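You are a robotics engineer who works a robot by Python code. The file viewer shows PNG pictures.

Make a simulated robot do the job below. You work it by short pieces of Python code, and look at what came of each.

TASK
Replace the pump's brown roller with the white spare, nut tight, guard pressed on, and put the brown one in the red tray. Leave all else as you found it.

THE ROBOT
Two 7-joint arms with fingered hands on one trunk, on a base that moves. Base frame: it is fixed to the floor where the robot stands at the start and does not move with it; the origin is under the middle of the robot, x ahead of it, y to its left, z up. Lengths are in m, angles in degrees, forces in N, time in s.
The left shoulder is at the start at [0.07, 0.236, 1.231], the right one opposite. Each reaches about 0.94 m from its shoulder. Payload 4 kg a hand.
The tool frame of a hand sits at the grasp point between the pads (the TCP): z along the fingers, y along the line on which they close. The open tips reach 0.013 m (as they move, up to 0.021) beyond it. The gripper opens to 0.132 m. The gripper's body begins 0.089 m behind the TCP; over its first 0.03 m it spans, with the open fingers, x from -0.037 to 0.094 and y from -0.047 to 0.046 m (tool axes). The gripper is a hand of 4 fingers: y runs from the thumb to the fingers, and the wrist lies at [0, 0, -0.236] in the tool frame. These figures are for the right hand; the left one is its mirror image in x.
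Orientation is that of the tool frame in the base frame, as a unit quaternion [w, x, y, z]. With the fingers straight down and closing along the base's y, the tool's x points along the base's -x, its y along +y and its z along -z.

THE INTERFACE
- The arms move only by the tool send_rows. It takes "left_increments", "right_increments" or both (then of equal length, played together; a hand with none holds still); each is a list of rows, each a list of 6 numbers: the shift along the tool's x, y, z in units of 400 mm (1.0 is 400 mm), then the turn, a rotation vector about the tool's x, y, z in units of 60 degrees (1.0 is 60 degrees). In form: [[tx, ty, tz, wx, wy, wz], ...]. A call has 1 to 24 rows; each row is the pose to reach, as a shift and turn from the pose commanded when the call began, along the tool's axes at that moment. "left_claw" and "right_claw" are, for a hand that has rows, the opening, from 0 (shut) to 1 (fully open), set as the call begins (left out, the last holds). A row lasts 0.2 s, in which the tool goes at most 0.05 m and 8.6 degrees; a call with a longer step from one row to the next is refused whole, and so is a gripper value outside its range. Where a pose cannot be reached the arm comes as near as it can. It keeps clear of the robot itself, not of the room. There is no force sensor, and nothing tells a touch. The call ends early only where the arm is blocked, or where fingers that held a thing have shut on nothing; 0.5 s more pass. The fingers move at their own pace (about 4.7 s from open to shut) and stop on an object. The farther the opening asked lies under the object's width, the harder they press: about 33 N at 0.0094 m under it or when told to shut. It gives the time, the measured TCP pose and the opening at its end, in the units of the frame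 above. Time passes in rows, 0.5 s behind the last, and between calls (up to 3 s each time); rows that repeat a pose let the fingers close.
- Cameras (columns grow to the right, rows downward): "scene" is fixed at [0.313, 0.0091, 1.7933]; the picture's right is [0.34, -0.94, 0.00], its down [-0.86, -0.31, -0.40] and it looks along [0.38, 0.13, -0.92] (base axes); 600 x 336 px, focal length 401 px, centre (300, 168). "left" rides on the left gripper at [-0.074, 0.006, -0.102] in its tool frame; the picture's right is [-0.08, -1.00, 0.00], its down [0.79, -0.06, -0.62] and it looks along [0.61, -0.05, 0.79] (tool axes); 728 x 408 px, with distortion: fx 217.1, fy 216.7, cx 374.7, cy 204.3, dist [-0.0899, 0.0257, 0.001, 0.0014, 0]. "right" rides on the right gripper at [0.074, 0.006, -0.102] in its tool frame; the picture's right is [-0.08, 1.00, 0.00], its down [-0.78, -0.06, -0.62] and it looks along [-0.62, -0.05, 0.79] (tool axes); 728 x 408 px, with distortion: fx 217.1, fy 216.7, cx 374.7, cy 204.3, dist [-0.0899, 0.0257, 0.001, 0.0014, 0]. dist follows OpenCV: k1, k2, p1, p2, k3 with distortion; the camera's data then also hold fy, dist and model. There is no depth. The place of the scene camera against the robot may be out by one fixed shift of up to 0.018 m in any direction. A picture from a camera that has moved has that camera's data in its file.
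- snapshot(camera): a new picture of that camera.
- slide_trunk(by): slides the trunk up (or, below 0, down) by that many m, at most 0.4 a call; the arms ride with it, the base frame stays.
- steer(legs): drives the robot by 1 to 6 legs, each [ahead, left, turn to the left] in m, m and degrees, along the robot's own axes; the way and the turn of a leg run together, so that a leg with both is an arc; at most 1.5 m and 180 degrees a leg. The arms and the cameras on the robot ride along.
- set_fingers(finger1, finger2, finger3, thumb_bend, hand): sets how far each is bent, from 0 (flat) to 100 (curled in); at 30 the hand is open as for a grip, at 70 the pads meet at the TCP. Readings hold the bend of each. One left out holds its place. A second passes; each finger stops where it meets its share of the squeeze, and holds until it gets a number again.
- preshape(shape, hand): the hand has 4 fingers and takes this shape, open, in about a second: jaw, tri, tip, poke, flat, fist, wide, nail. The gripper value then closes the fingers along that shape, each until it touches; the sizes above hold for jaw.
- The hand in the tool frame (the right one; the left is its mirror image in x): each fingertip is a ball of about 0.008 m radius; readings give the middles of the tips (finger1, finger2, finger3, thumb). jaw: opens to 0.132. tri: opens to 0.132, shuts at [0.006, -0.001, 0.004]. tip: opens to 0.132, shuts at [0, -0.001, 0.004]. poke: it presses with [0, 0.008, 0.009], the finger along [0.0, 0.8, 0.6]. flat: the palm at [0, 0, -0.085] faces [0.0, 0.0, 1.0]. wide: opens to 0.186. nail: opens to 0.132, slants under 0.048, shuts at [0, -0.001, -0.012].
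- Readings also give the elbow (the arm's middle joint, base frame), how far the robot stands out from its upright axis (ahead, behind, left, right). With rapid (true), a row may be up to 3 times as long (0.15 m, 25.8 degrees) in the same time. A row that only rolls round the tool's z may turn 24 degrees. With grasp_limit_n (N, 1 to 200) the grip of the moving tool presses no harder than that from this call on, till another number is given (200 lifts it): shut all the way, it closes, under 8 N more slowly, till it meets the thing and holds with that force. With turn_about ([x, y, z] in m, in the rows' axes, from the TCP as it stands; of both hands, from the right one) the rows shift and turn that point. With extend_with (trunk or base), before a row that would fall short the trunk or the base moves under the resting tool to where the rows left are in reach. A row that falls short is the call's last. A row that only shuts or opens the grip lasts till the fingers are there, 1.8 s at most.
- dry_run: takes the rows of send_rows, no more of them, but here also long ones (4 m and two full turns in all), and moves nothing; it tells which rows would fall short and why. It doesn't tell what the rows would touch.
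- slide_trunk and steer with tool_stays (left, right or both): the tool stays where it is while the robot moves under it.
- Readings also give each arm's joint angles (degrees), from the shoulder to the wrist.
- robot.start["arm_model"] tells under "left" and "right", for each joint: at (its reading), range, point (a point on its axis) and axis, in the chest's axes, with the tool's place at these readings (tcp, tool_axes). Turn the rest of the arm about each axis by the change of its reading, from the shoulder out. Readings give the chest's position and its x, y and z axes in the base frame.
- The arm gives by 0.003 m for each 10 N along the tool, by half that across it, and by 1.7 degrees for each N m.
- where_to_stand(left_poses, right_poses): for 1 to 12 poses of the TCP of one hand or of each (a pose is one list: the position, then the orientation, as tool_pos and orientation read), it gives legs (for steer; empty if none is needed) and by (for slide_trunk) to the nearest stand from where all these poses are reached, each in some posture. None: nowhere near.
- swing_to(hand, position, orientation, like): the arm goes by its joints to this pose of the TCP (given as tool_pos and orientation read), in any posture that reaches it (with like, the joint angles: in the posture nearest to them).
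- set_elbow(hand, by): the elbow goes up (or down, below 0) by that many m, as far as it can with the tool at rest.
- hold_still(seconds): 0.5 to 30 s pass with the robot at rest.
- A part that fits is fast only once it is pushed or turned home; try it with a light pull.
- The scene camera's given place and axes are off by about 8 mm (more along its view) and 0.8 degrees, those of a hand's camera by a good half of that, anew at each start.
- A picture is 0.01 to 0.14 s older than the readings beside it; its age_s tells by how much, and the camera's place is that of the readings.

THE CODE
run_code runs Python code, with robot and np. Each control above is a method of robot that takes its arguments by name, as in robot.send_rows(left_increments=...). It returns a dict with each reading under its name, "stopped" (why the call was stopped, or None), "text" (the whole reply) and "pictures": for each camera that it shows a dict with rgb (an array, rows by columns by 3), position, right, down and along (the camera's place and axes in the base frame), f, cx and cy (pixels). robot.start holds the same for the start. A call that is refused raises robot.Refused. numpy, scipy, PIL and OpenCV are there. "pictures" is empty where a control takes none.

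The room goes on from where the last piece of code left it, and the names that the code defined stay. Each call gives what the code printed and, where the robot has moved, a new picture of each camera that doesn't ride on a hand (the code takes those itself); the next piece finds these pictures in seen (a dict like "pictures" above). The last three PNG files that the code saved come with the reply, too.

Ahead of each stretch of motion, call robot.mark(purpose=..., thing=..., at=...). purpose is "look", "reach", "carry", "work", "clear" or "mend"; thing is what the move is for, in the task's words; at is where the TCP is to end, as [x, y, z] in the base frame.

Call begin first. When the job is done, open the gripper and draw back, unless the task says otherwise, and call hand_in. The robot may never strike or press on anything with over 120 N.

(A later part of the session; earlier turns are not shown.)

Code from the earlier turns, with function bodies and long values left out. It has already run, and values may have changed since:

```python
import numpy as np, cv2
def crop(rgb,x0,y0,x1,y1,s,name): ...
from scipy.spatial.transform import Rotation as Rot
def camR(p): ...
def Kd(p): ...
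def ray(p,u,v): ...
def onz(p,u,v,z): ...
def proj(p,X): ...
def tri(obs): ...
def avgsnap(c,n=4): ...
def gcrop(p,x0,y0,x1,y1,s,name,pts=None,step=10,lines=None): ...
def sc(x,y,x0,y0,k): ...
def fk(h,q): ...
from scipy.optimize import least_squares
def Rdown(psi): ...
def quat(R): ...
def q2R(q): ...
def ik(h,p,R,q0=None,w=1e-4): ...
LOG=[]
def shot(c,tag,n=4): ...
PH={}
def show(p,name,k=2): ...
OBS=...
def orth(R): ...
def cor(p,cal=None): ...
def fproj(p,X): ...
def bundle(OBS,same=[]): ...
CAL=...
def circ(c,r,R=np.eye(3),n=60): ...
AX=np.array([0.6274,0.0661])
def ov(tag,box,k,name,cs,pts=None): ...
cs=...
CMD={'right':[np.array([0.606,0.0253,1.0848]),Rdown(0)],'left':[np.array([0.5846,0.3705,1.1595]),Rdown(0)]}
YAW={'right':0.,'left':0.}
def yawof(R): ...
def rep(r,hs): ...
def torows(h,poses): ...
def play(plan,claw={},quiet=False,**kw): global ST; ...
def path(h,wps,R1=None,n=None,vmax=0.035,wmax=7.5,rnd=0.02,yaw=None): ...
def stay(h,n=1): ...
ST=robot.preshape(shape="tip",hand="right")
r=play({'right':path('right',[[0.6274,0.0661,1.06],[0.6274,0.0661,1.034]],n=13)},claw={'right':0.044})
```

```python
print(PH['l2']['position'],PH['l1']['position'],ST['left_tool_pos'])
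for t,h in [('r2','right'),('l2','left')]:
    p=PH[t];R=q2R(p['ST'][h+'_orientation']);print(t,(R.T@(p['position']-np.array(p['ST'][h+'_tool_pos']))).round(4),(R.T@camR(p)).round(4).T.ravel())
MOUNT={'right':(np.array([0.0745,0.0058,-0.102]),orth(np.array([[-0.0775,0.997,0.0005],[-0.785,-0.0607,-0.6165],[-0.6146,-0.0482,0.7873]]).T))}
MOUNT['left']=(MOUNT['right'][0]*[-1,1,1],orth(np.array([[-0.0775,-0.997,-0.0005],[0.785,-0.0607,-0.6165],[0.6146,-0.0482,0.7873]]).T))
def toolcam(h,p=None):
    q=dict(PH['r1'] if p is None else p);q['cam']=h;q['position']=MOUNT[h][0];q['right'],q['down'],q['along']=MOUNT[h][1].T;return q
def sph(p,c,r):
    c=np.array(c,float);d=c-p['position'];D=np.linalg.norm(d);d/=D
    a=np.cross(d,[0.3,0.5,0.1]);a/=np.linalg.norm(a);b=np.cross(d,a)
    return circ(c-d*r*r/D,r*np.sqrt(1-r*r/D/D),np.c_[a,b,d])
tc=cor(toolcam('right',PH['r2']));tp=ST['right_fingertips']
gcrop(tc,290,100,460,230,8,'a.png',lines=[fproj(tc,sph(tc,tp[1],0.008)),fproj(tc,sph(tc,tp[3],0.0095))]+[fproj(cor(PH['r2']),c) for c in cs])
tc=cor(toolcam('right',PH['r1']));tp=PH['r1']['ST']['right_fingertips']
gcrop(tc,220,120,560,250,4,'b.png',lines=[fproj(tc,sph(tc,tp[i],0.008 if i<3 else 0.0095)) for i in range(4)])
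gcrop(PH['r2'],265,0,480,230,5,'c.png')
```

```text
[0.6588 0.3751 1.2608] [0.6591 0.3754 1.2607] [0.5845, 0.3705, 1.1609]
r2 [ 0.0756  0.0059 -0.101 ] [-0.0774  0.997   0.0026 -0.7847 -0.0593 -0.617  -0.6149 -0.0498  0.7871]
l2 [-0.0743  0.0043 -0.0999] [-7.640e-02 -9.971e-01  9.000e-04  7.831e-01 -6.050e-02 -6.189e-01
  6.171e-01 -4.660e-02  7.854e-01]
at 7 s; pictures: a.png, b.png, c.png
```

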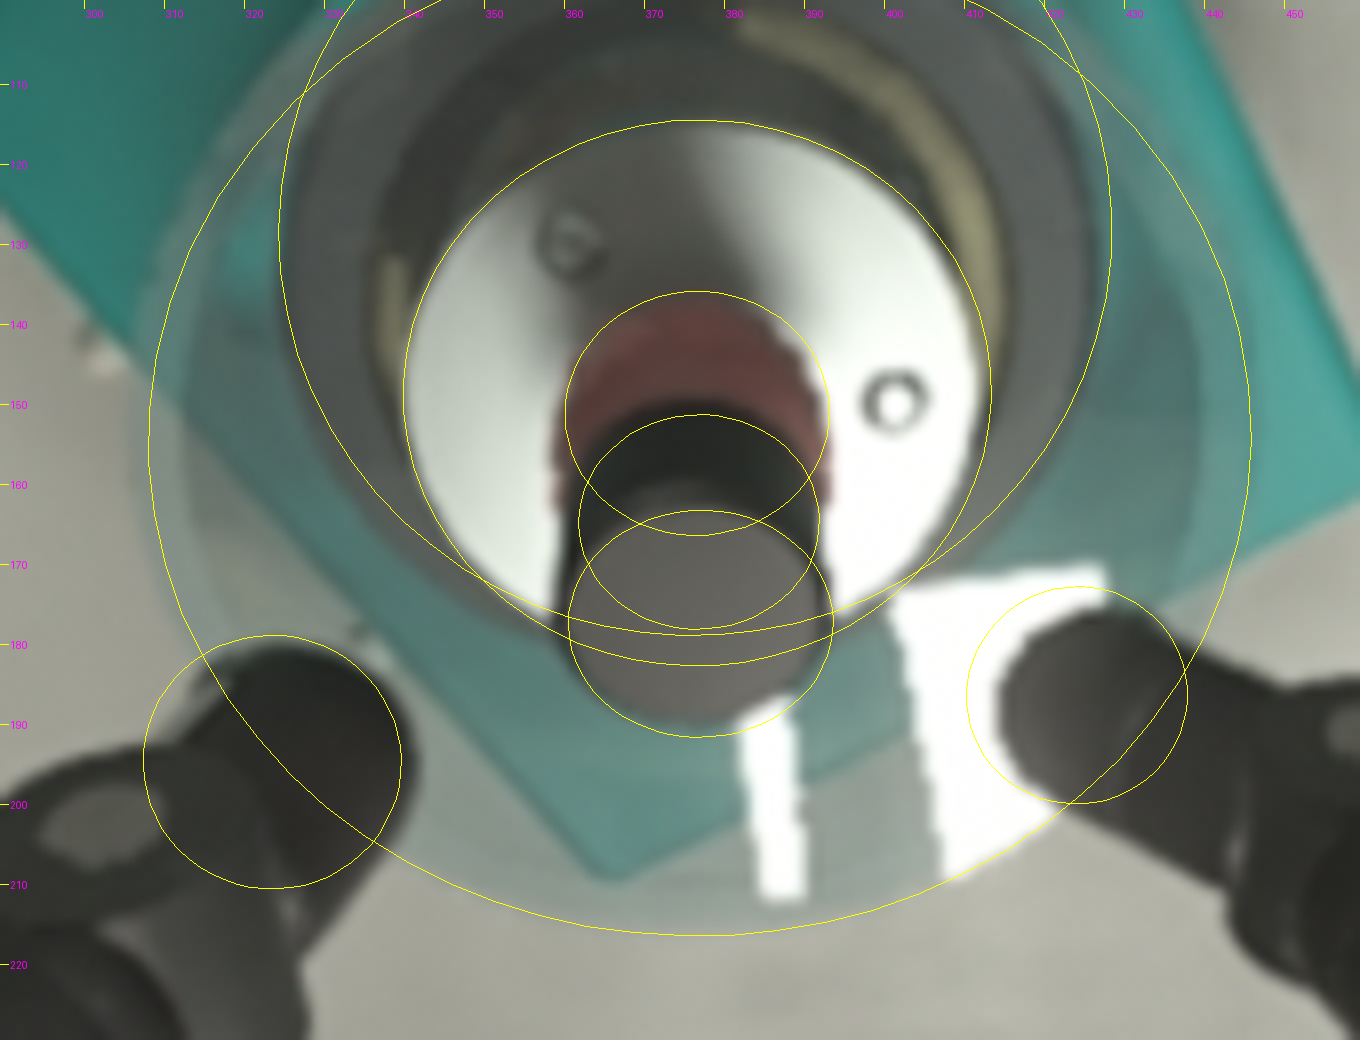

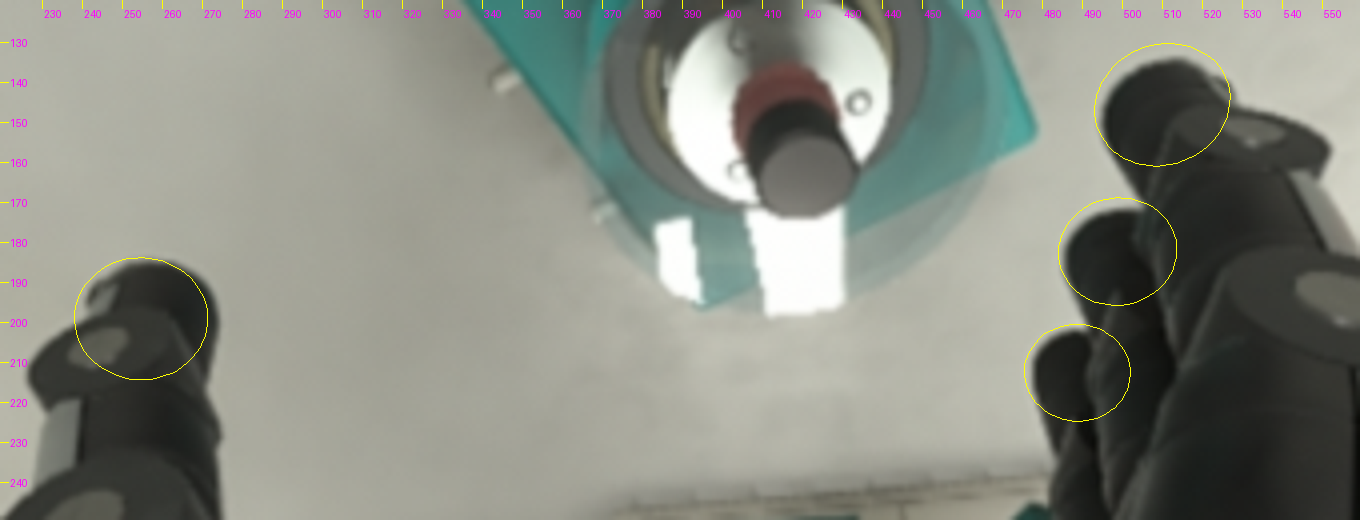

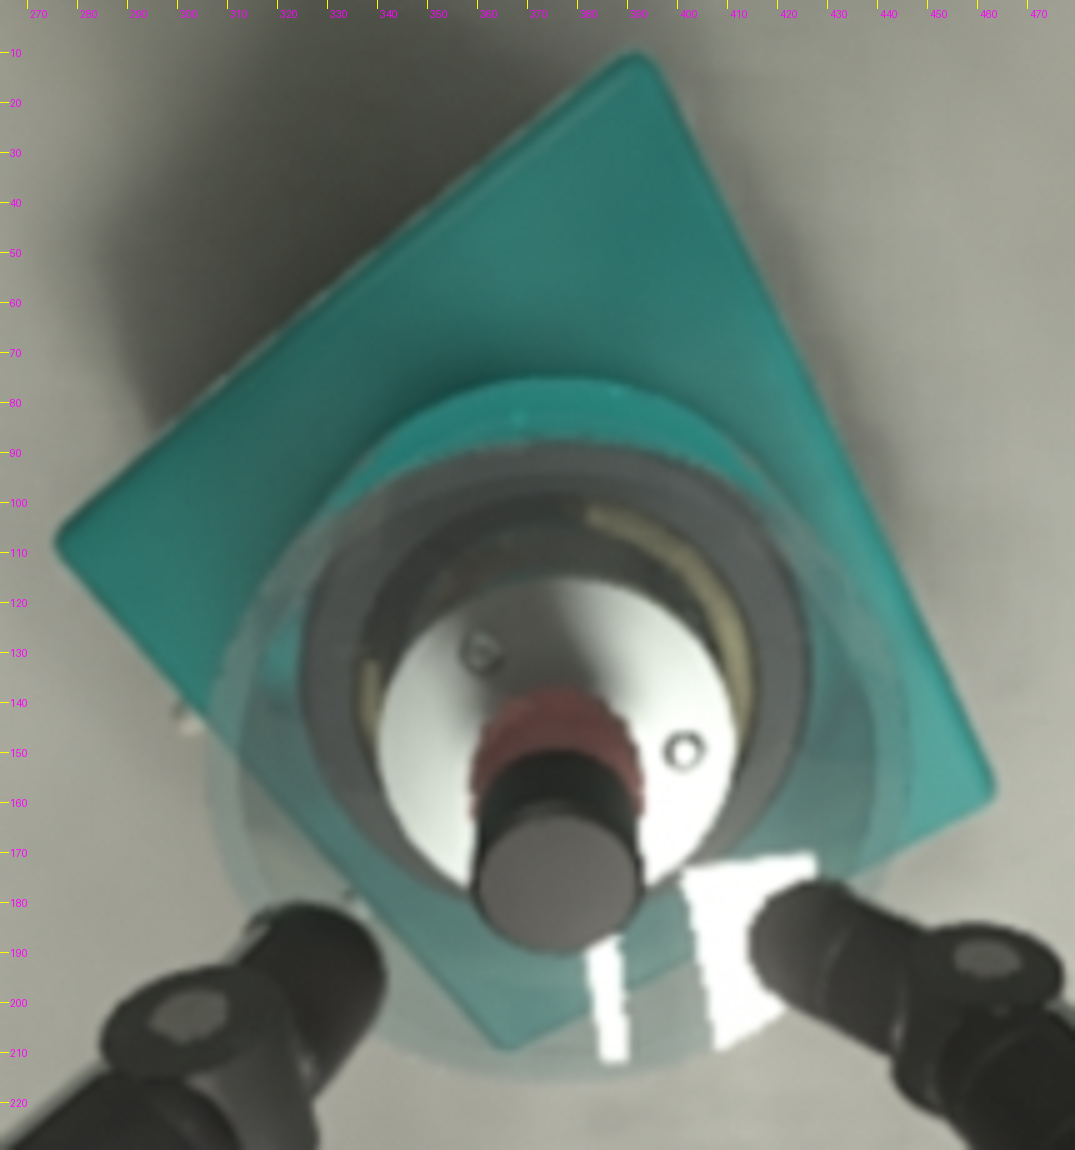

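```python
OBS['knob']['r2']=(376,176.2);OBS['pinL']['r2']=(401.3,149.7);OBS['pinN']['r2']=(360.8,130.2)
OBS['pFL']['r2']=(392.3,9.8);OBS['pFR']['r2']=(275.3,108);OBS['pBL']['r2']=(463.5,159);OBS['pBR']['r2']=(365.5,210)
t1=PH['r1']['ST']['right_fingertips'];t2=PH['r2']['ST']['right_fingertips']
TIPS=[('right',[0,t2[1][1],0.005],(426.7,187.8)),('right',[0,t2[3][1],0.0037],(326.5,195.5)),('right',[0,-0.0755,0.0037],(258,199.3)),('right',[0.023,0.074,0.005],(511.3,148.3)),('right',[0,0.074,0.005],(499.4,184)),('right',[-0.023,0.074,0.005],(490,213))]
SAME=[['pinL','pinR','pinN'],['pFL','pFR','pBL','pBR'],['tFR','tBR','tFL'],['redFR','redFL','redNL','redNR'],['railRn','railLn','railRf','railLf']]
def toolpose(p):
    h=p['cam'];Rc=orth(camR(p))@MOUNT[h][1].T;R=orth(Rc+q2R(p['ST'][h+'_orientation']))
    return (np.array(p['position'])-R@MOUNT[h][0]+np.array(p['ST'][h+'_tool_pos']))/2,R
def atpose(p,pos,R):
    h=p['cam'];q=dict(p);q['position']=pos+R@MOUNT[h][0];q['right'],q['down'],q['along']=(R@MOUNT[h][1]).T;return q
POSE={}
def bundle(OBS,same=[],show_=None):
    names=list(OBS);X0=np.array([tri([(PH[t],*uv) for t,uv in OBS[n].items()])[0] for n in names])
    tags=sorted({t for n in names for t in OBS[n]});ht=[t for t in tags if PH[t]['cam']!='scene'];TP={t:toolpose(PH[t]) for t in ht};N=18+3*len(names)
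    def f(x):
        cal={'scene':x[:6],'left':x[6:12],'right':x[12:18]};X=x[18:N].reshape(-1,3);D=dict(zip(ht,x[N:].reshape(-1,6)));o=[]
        for t in tags:
            C=cor(atpose(PH[t],TP[t][0]+D[t][:3],Rot.from_rotvec(D[t][3:]).as_matrix()@TP[t][1]) if t in D else PH[t],cal)
            ii=[i for i,n in enumerate(names) if t in OBS[n]]
            sg=np.array([0.35 if names[i][:3] in('pin','kno','nut','sha','hol','rol') else 0.7 for i in ii])[:,None]
            o+=list(((fproj(C,X[ii])-np.array([OBS[names[i]][t] for i in ii]))/sg).ravel())
        TC={h:cor(toolcam(h),cal) for h in ['left','right']}
        for h,c,uv in TIPS:o+=list((fproj(TC[h],np.array(c))[0]-uv)/1.2)
        for t in ht:o+=list(D[t][:3]/0.0004)+list(D[t][3:]/0.001)
        o+=list(x[:3]/0.012)+list(x[3:6]/0.012)+list(x[6:9]/0.003)+list(x[9:12]/0.006)+list(x[12:15]/0.003)+list(x[15:18]/0.006)
        for g in same:
            z=np.array([X[names.index(n),2] for n in g]);o+=list((z-z.mean())/0.0003)
        return np.array(o)
    s_=least_squares(f,np.r_[np.zeros(18),X0.ravel(),np.zeros(6*len(ht))],loss='soft_l1',x_scale=0.01)
    x=s_.x;print('rms',np.sqrt(np.mean(s_.fun**2)),'max',abs(s_.fun).max());sd=np.sqrt(np.diag(np.linalg.inv(s_.jac.T@s_.jac)))
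    print(np.c_[x[:18].reshape(3,6),sd[:18].reshape(3,6)].round(4))
    for i,n in enumerate(names):
        if show_ is None or n[:3] in show_:print(n,x[18+3*i:21+3*i].round(4),sd[18+3*i:21+3*i].round(4))
    for t,d in zip(ht,x[N:].reshape(-1,6)):POSE[t]=(TP[t][0]+d[:3],Rot.from_rotvec(d[3:]).as_matrix()@TP[t][1])
    return {'scene':x[:6],'left':x[6:12],'right':x[12:18]},dict(zip(names,x[18:N].reshape(-1,3)))
np.set_printoptions(suppress=True,linewidth=160)
CAL,PT=bundle(OBS,SAME,['kno','pin','pFL','tFR'])
print(POSE['r2'][0],POSE['r1'][0],CMD['right'][0],(PT['knob']-POSE['r2'][0])@POSE['r2'][1])
```

```text
rms 0.5220871037163423 max 3.128868929381221
[[-0.0001  0.0037  0.015  -0.003  -0.0015 -0.0021  0.004   0.0052  0.0036  0.0059  0.0046  0.0033]
 [ 0.0014  0.0028  0.0009  0.0019  0.0009  0.0032  0.0018  0.002   0.0013  0.0047  0.0031  0.0032]
 [-0.0016  0.0007 -0.0003 -0.0017  0.0012 -0.0018  0.0006  0.0005  0.0007  0.0033  0.003   0.0026]]
knob [0.6257 0.0641 1.0122] [0.0009 0.0005 0.0013]
pinL [0.6262 0.0849 0.971 ] [0.0008 0.0006 0.0013]
pinR [0.6438 0.0535 0.971 ] [0.0009 0.0006 0.0014]
pinN [0.6075 0.0537 0.971 ] [0.0008 0.0005 0.0014]
pFL [0.5319 0.0829 0.9321] [0.0008 0.0007 0.0013]
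tFR [ 0.5242 -0.3991  0.8598] [0.0017 0.0026 0.0024]
[0.62548134 0.06464922 1.03479938] [0.60589233 0.02530633 1.08473547] [0.6274 0.0661 1.034 ] [-0.00023646 -0.00059861  0.02255513]
at 7 s; pictures: none, as the robot has not moved
```

```python
CMD['right'][0]=np.array([0.6256,0.0647,1.0349])
AX=np.array([0.6258,0.0641])
robot.mark(purpose="reach",thing="guard",at=[*AX,1.009])
play({'right':path('right',[[*AX,1.009]],n=5)},claw={'right':0.034})
shot('right','r3')
play({'right':stay('right',2)},claw={'right':0.0})
shot('right','r4')
gcrop(PH['r3'],265,0,490,260,4,'a.png');gcrop(PH['r4'],265,0,490,260,4,'b.png')
```

```text
t 8.0 stopped: None
right cmd [0.6258 0.0641 1.009 ] yaw 0.0 meas-cmd mm [-0.4  1.1  1.7] rot err [0.   0.23 0.  ] open 0.0335 
  q [123.4, 24.3, -116.2, 111.0, -68.6, 24.1, 84.2] bend [2.0, 60.0, 2.0, 60.0] 
  tips [[0.023, 0.1002, -0.0099], [0.0, 0.0244, 0.0053], [-0.023, 0.0997, -0.0099], [0.0, -0.0256, 0.0022]] chest z 1.2309
t 9.7 stopped: None
right cmd [0.6258 0.0641 1.009 ] yaw 0.0 meas-cmd mm [ 0.   1.3 -0.2] rot err [0.23 0.11 0.  ] open 0.0209 
  q [123.3, 24.5, -116.2, 111.1, -68.5, 23.9, 84.3] bend [18.0, 65.0, 18.0, 63.0] 
  tips [[0.0235, 0.0853, 0.0005], [0.0003, 0.0162, 0.0051], [-0.0233, 0.0851, 0.0006], [0.0001, -0.0182, 0.003]] chest z 1.2302
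at 10 s; pictures: scene, a.png, b.png
```

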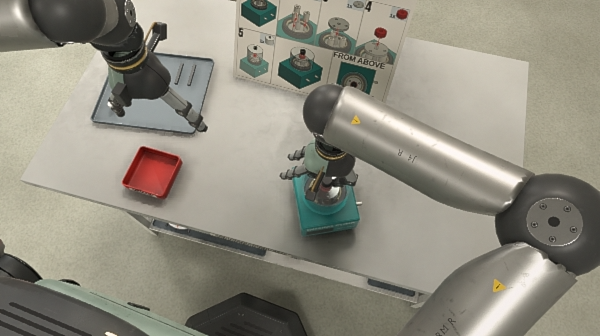

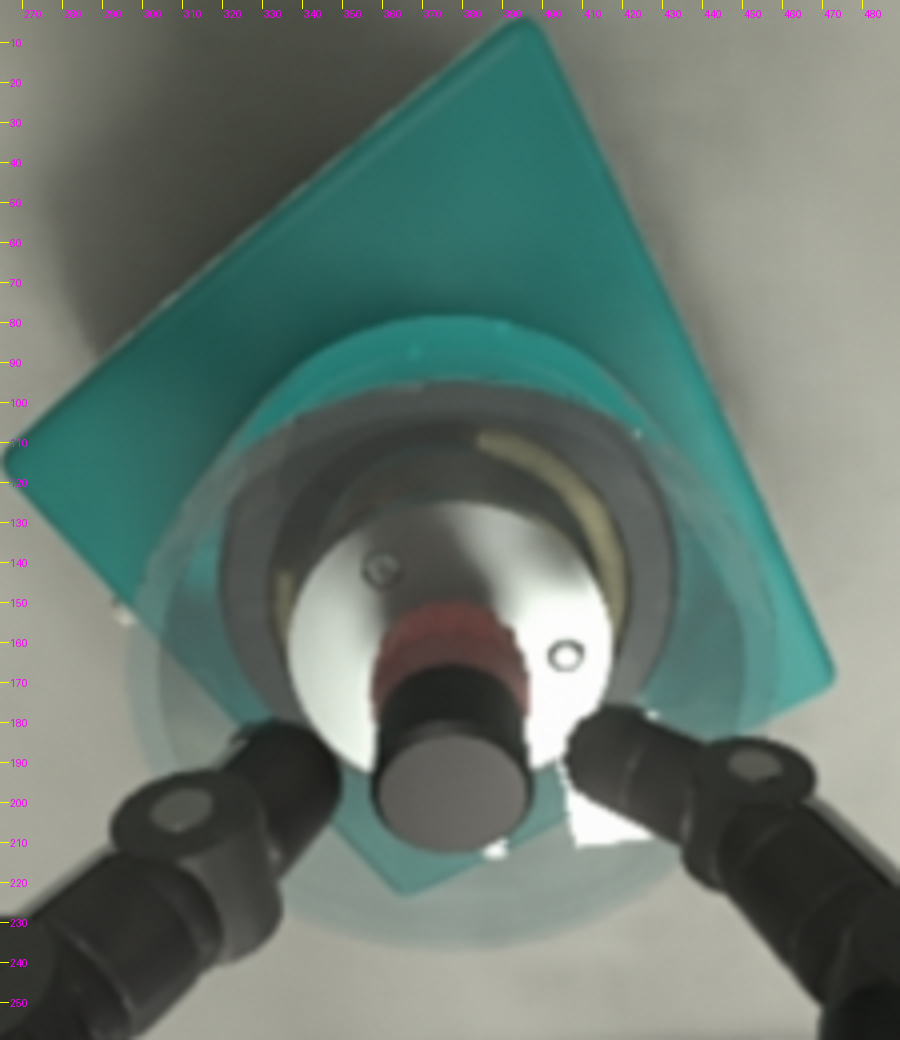

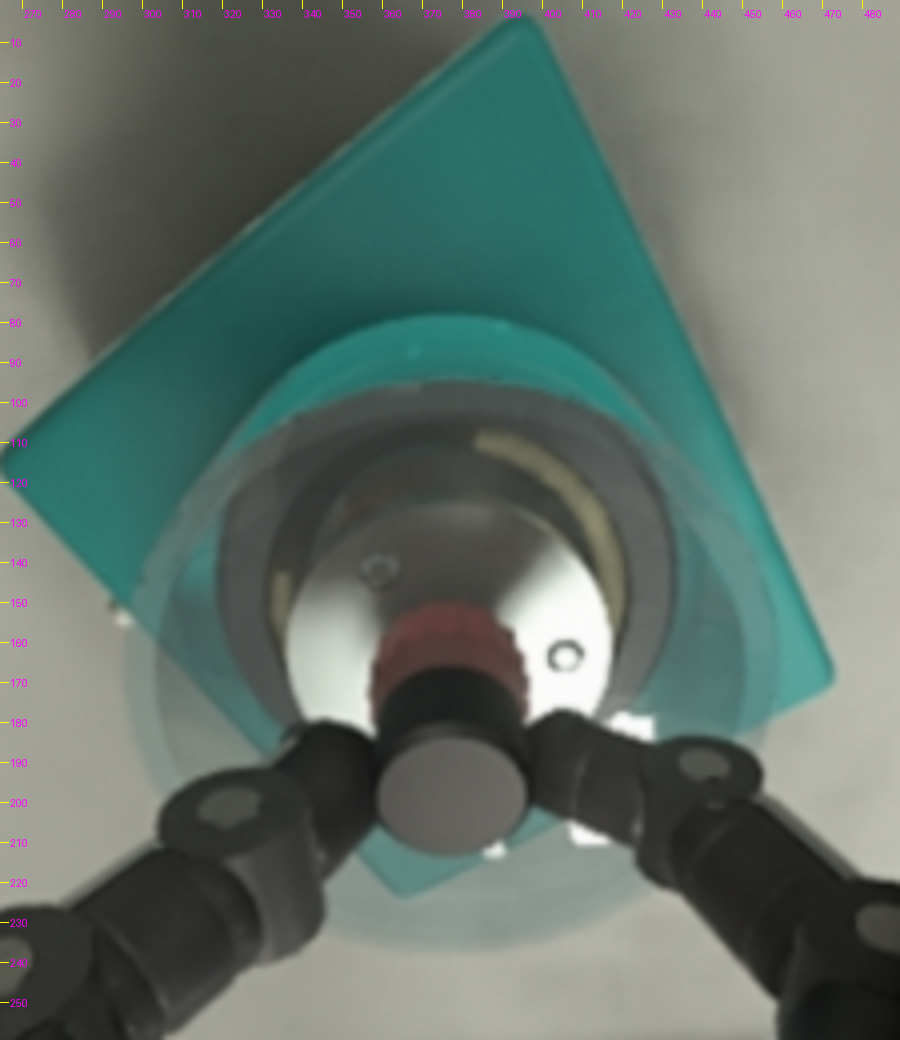

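```python
GUARD_GRIP=(CMD['right'][0].copy(),0.)
robot.mark(purpose="work",thing="guard",at=[*AX,1.023])
play({'right':path('right',[[*AX,1.023]],n=7)})
shot('right','r5');shot('left','l5')
gcrop(PH['r5'],265,0,490,260,4,'a.png');gcrop(PH['l5'],505,0,728,200,4,"b.png")
```

```text
t 11.6 stopped: None
right cmd [0.6258 0.0641 1.023 ] yaw 0.0 meas-cmd mm [-0.2  0.5  0.8] rot err [0.11 0.11 0.  ] open 0.0196 
  q [124.6, 24.5, -115.4, 110.7, -69.7, 25.7, 83.8] bend [22.0, 65.0, 22.0, 64.0] 
  tips [[0.0226, 0.0822, 0.0021], [0.0003, 0.0162, 0.0051], [-0.0234, 0.0817, 0.0021], [0.0, -0.0177, 0.0024]] chest z 1.2302
at 12 s; pictures: scene, a.png, b.png
```

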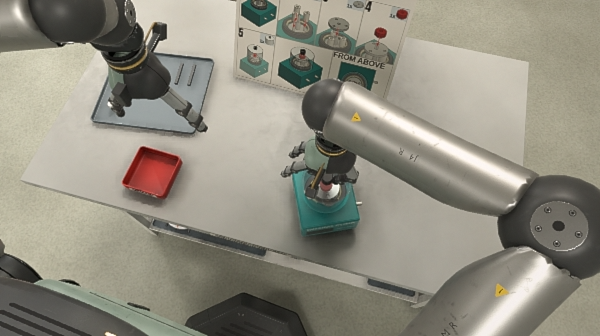

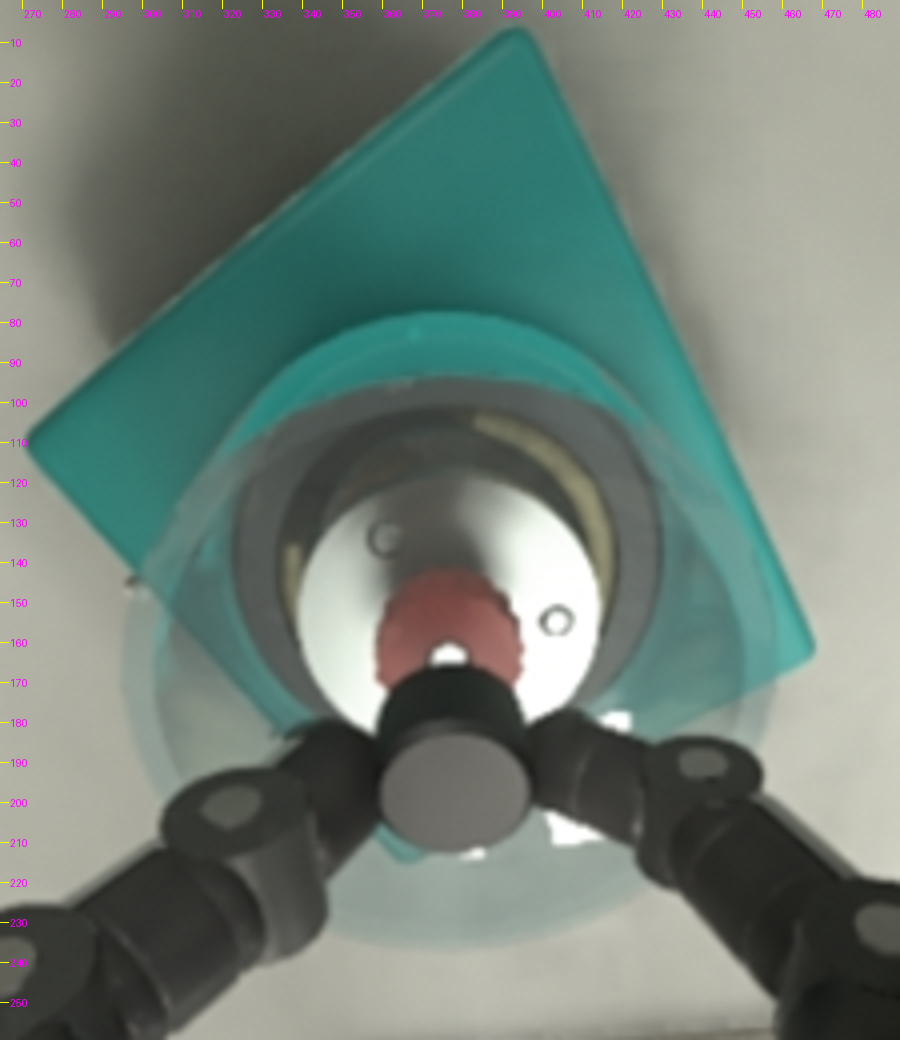

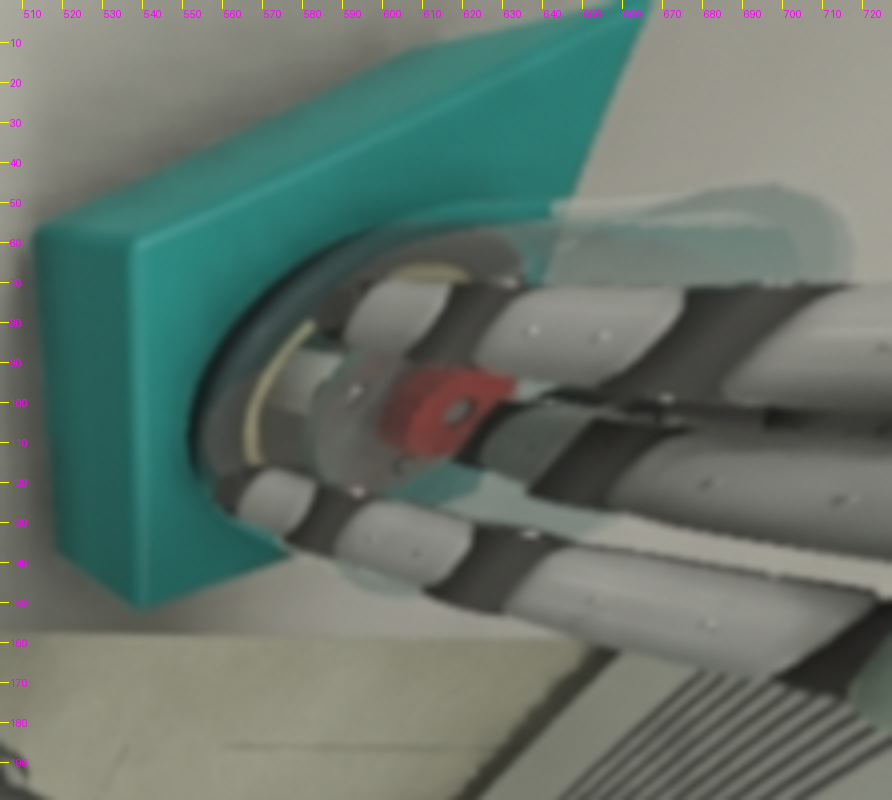

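```python
GS=np.array([0.68,-0.22])
robot.mark(purpose="carry",thing="guard",at=[*GS,0.935])
play({'right':path('right',[[*AX,1.10],[0.66,-0.12,1.09],[*GS,1.02],[*GS,0.944]],yaw=-35,rnd=0.03,n=21)})
shot('right','r6');shot('left','l6');shot('scene','s6')
show(PH['r6'],'a.png');gcrop(PH['l6'],505,0,728,200,6,"b.png");gcrop(PH['s6'],280,145,375,245,10,"c.png")
```

```text
t 16.9 stopped: None
right cmd [ 0.68  -0.22   0.944] yaw -35.0 meas-cmd mm [-0.4  0.3 -0.3] rot err [ 0.11 -0.03  0.09] open 0.0201 
  q [121.3, 52.1, -132.1, 95.7, -71.6, 16.8, 74.3] bend [27.0, 65.0, 27.0, 64.0] 
  tips [[0.0231, 0.0779, 0.0035], [0.0003, 0.0162, 0.0051], [-0.0227, 0.0781, 0.0046], [0.0, -0.0177, 0.0024]] chest z 1.2319
at 17 s; pictures: scene, a.png, b.png, c.png
```

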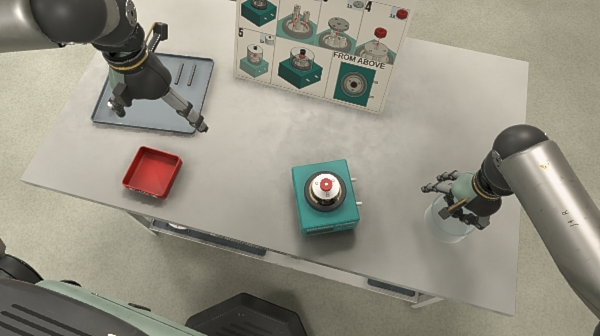

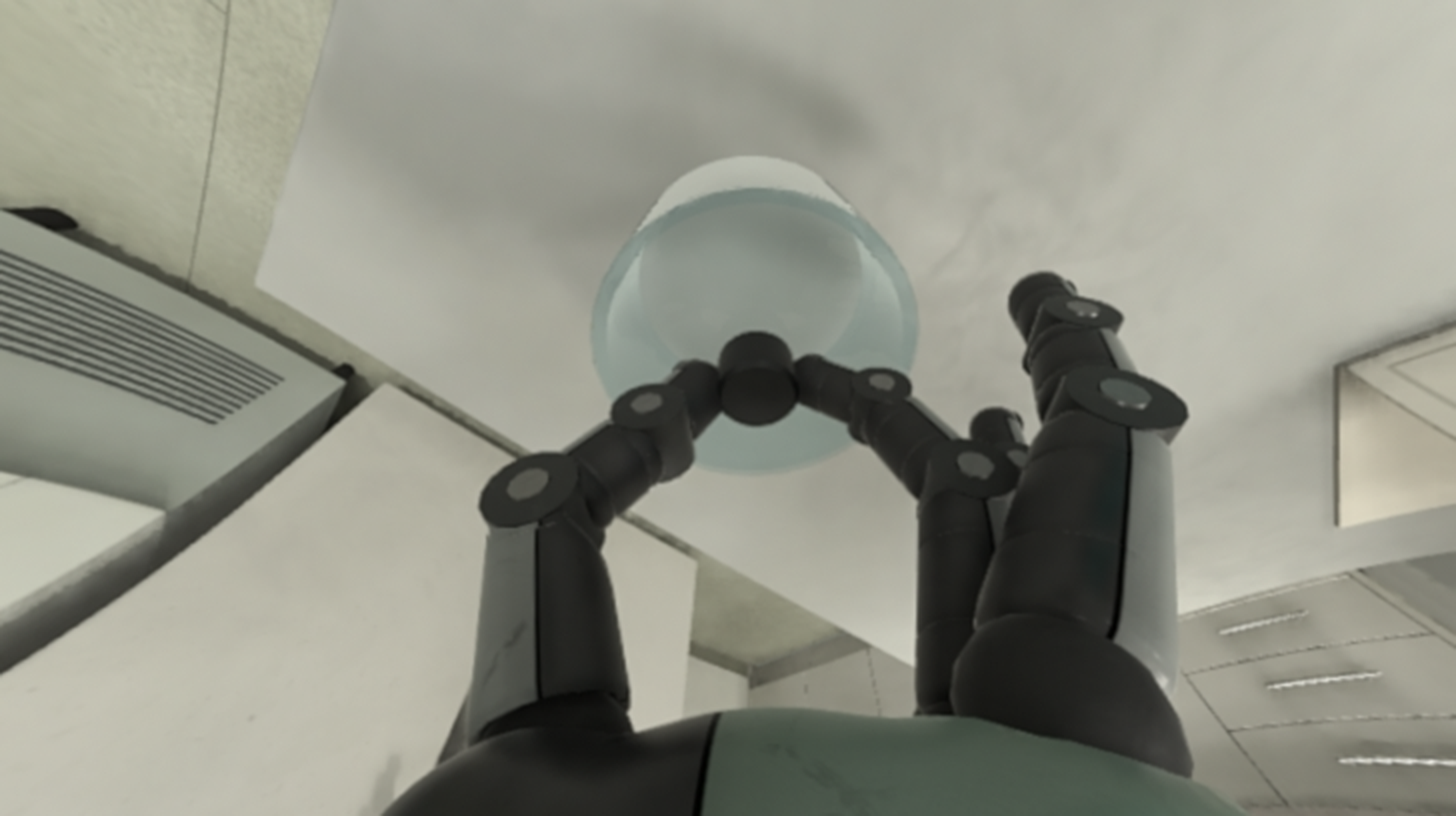

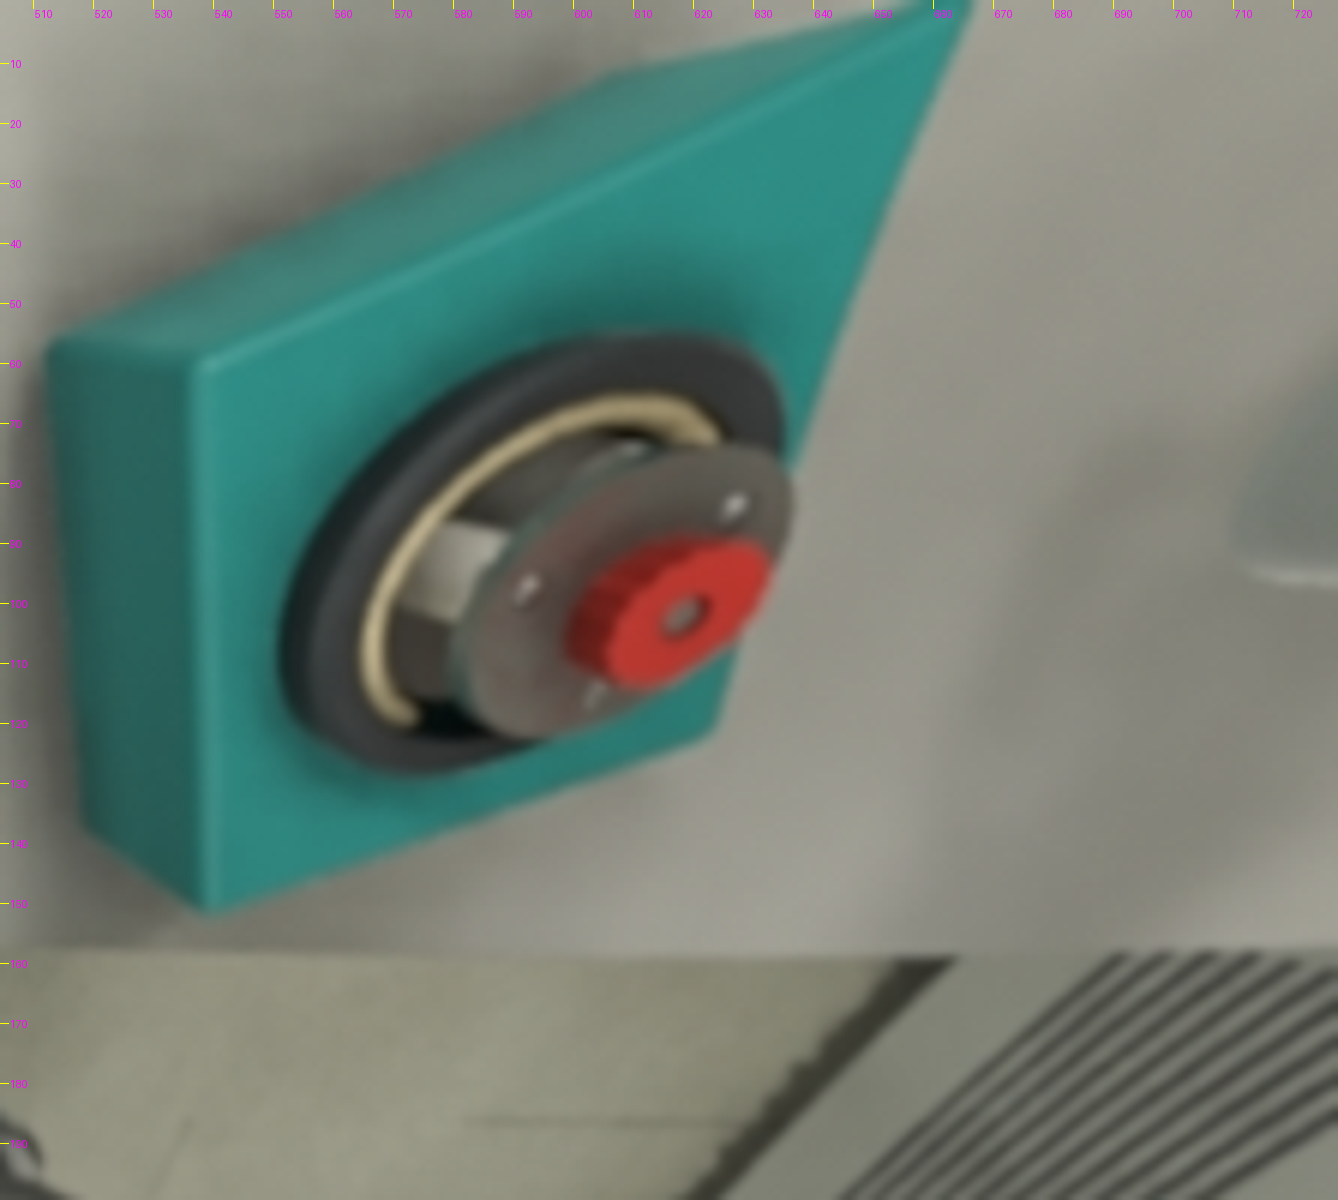

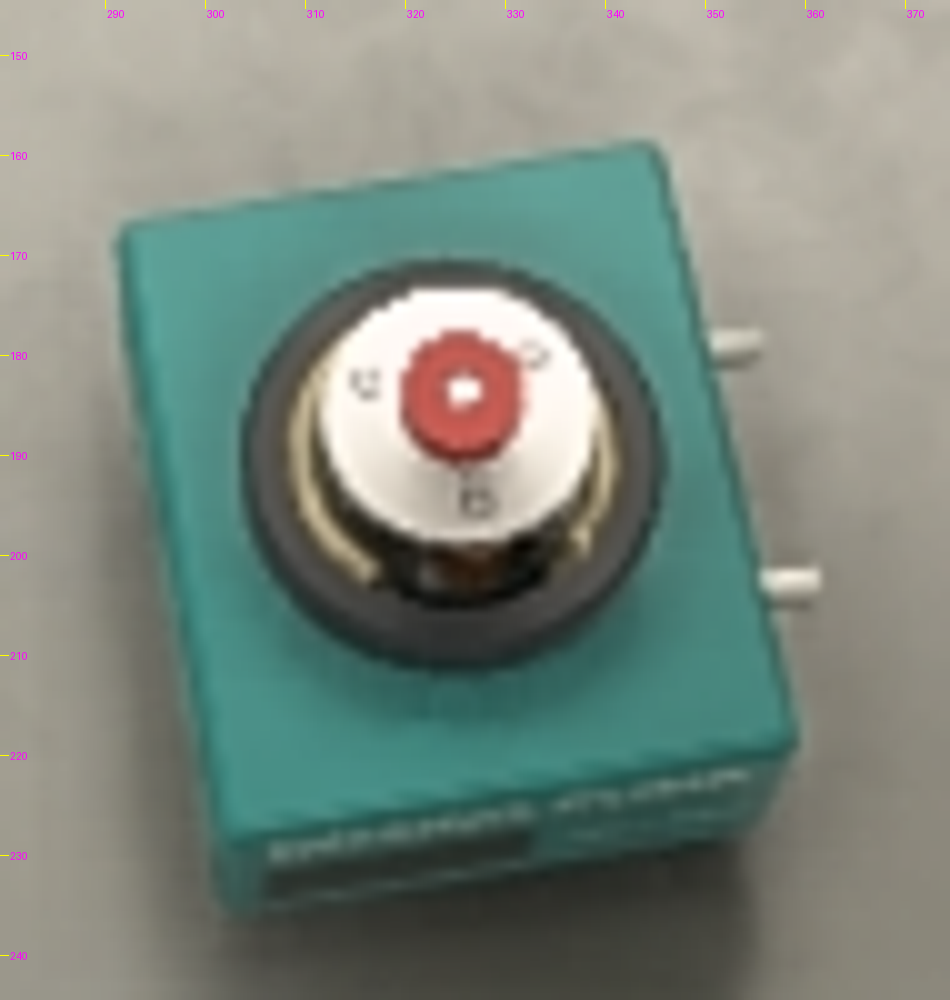

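```python
play({'right':path('right',[[*GS,0.9355]],n=4)})
shot('right','r7')
gcrop(PH['r6'],265,40,490,260,4,'a.png');gcrop(PH['r7'],265,40,490,260,4,'b.png')
print(toolpose(PH['r6'])[0],toolpose(PH['r7'])[0])
gcrop(PH['r7'],100,120,160,170,10,'c.png')
print('nut top',tri([(cor(PH['l6']),618.5,102),(cor(PH['r5']),376.7,163.8),(cor(PH['s6']),325.7,183.4)]))
```

```text
t 18.0 stopped: None
right cmd [ 0.68   -0.22    0.9355] yaw -35.0 meas-cmd mm [-0.1 -0.3 -0.5] rot err [ 0.11 -0.03  0.09] open 0.0201 
  q [120.2, 52.2, -132.1, 95.7, -70.8, 16.1, 74.5] bend [27.0, 65.0, 27.0, 64.0] 
  tips [[0.0231, 0.0779, 0.0035], [0.0003, 0.0162, 0.0051], [-0.0227, 0.0781, 0.0046], [0.0, -0.0177, 0.0024]] chest z 1.2319
[ 0.67993496 -0.21982631  0.94396639] [ 0.68002954 -0.22008051  0.93533845]
nut top (array([0.62550478, 0.06392477, 0.98555918]), [0.0001, 0.0003, 0.0002])
at 18 s; pictures: scene, a.png, b.png, c.png
```

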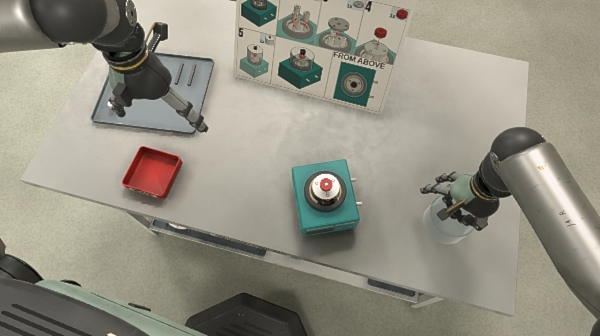

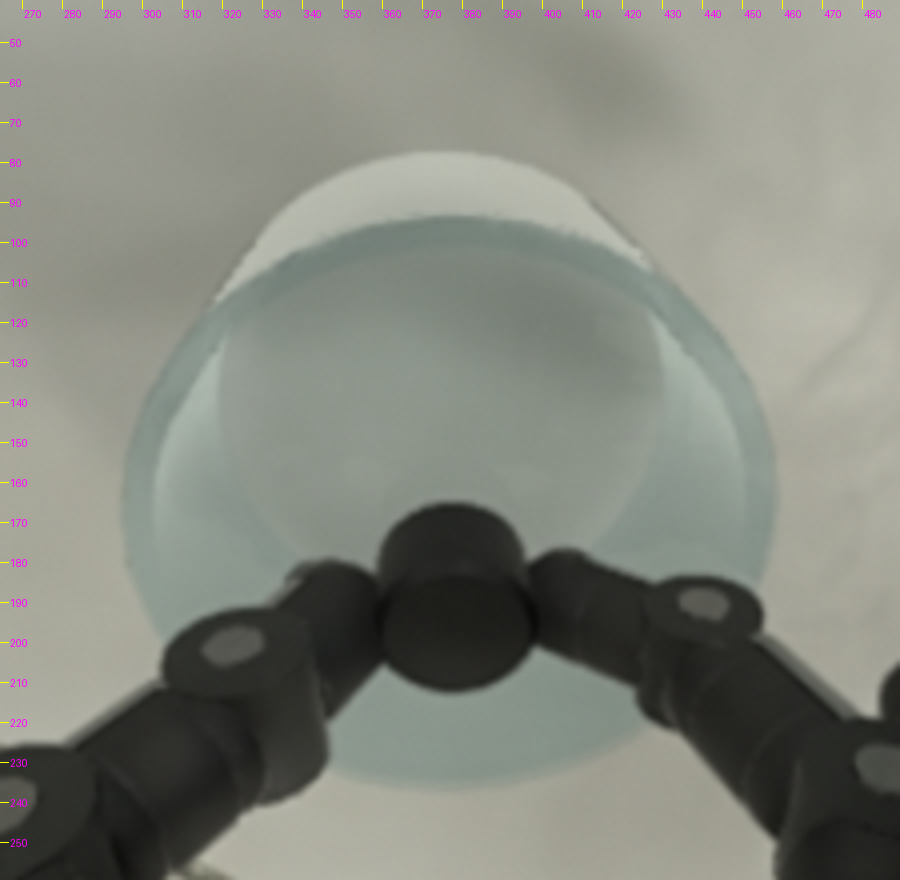

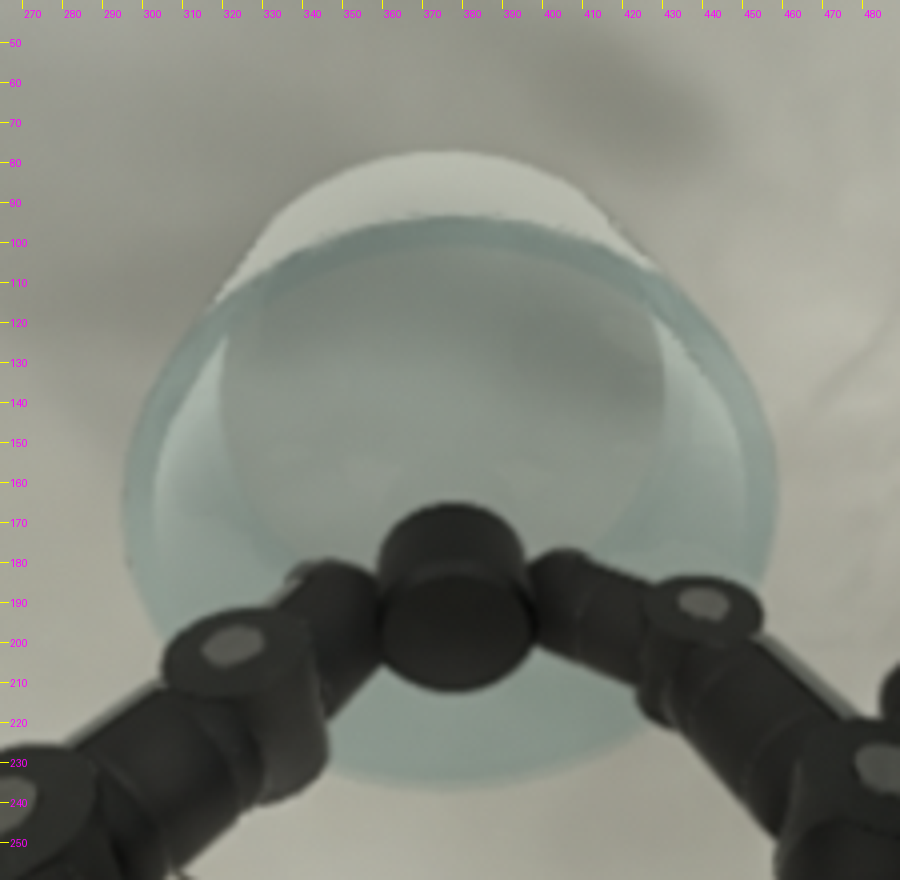

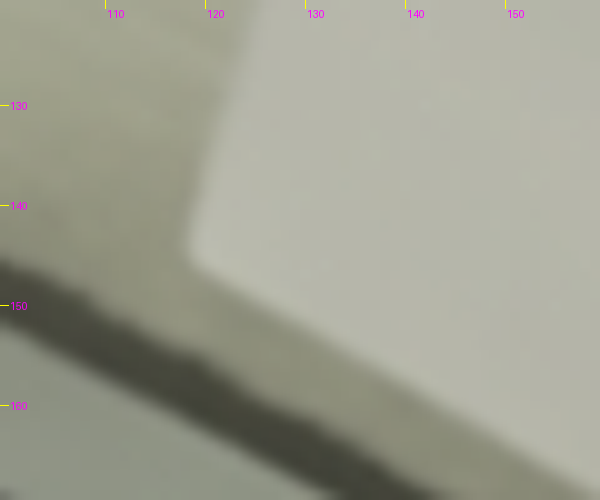

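```python
gcrop(PH['r6'],100,120,160,170,10,'c.png');gcrop(PH['s6'],490,295,540,336,10,'b.png')
OBS['tFR']['r7']=(117.8,146);OBS['tFR']['r6']=(127.5,143.2);OBS['tFR']['s6']=(513.3,314.5)
OBS['nuttop']={'l6':(618.5,102),'r5':(376.7,163.8),'s0':(325.7,183.4)}
OBS['knob']['r3']=(377.6,197.6);OBS['pinL']['r3']=(405.8,163.3);OBS['pinN']['r3']=(360,142)
OBS['pinL']['r5']=(403.7,154.7);OBS['pinN']['r5']=(360.8,134.3)
CAL,PT=bundle(OBS,SAME,['kno','pin','pFL','tFR','nut','car'])
```

```text
rms 0.5334403447946725 max 3.0468353105019985
[[-0.002   0.0044  0.0142 -0.0024  0.0005 -0.0039  0.0036  0.0047  0.0028  0.0054  0.0041  0.0026]
 [ 0.0011  0.0023  0.0017  0.0014  0.0014  0.003   0.0018  0.0019  0.0013  0.0045  0.0029  0.003 ]
 [-0.0013  0.0008 -0.0005 -0.0012 -0.001  -0.0034  0.0006  0.0005  0.0007  0.0031  0.0026  0.0025]]
knob [0.6259 0.0642 1.0116] [0.0008 0.0005 0.0012]
pinL [0.6265 0.0851 0.9703] [0.0008 0.0005 0.0013]
pinR [0.644  0.0534 0.9703] [0.0009 0.0006 0.0013]
pinN [0.6077 0.0537 0.9703] [0.0007 0.0005 0.0013]
pFL [0.5316 0.0829 0.9313] [0.0007 0.0007 0.0013]
tFR [ 0.5247 -0.405   0.8584] [0.0013 0.0021 0.0019]
cardBR [ 0.9134 -0.0027  0.8567] [0.0043 0.0015 0.0041]
nuttop [0.6256 0.064  0.9848] [0.0009 0.0005 0.0015]
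at 18 s; pictures: c.png, b.png
```

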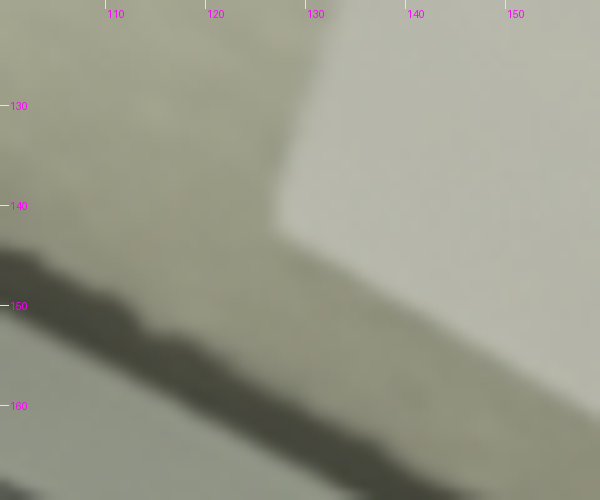

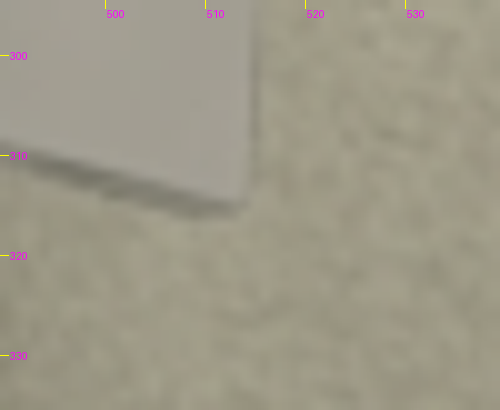

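```python
play({'right':path('right',[[*GS,0.9325]],n=2)})
shot('right','r8');print(toolpose(PH['r8'])[0])
robot.mark(purpose="clear",thing="guard",at=[*GS,0.9325])
play({'right':stay('right',1)},claw={'right':0.044})
shot('right','r9');print(toolpose(PH['r9'])[0])
gcrop(PH['r8'],265,40,490,260,4,'a.png');gcrop(PH['r9'],265,40,490,260,4,'b.png')
cs=[circ([*AX,z],rr) for z,rr in [(0.9855,0.013),(0.9755,0.013),(0.9703,0.0295),(0.9665,0.0295),(0.932,0.048),(0.942,0.046)]]
ov('l6',(540,45,650,135),10,'c.png',cs)
```

```text
t 18.5 stopped: None
right cmd [ 0.68   -0.22    0.9325] yaw -35.0 meas-cmd mm [-1.5  0.9  2.2] rot err [ 0.07 -0.14 -0.17] open 0.0199 
  q [120.0, 52.4, -132.0, 95.8, -70.6, 15.8, 74.6] bend [27.0, 66.0, 27.0, 64.0] 
  tips [[0.0231, 0.0779, 0.0035], [0.0003, 0.0162, 0.0051], [-0.0227, 0.0781, 0.0046], [0.0, -0.0177, 0.0024]] chest z 1.2322
[ 0.67891122 -0.22015631  0.93459677]
t 20.2 stopped: None
right cmd [ 0.68   -0.22    0.9325] yaw -35.0 meas-cmd mm [-1.6  1.3  2. ] rot err [0.   0.   0.09] open 0.0464 
  q [120.0, 52.2, -132.0, 95.7, -70.7, 15.9, 74.6] bend [5.0, 59.0, 5.0, 55.0] 
  tips [[0.0228, 0.0985, -0.0074], [0.0011, 0.0273, 0.0046], [-0.0235, 0.0978, -0.0077], [-0.001, -0.0345, 0.0031]] chest z 1.2321
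[ 0.6787299 -0.2195936  0.9344413]
at 20 s; pictures: scene, a.png, b.png, c.png
```

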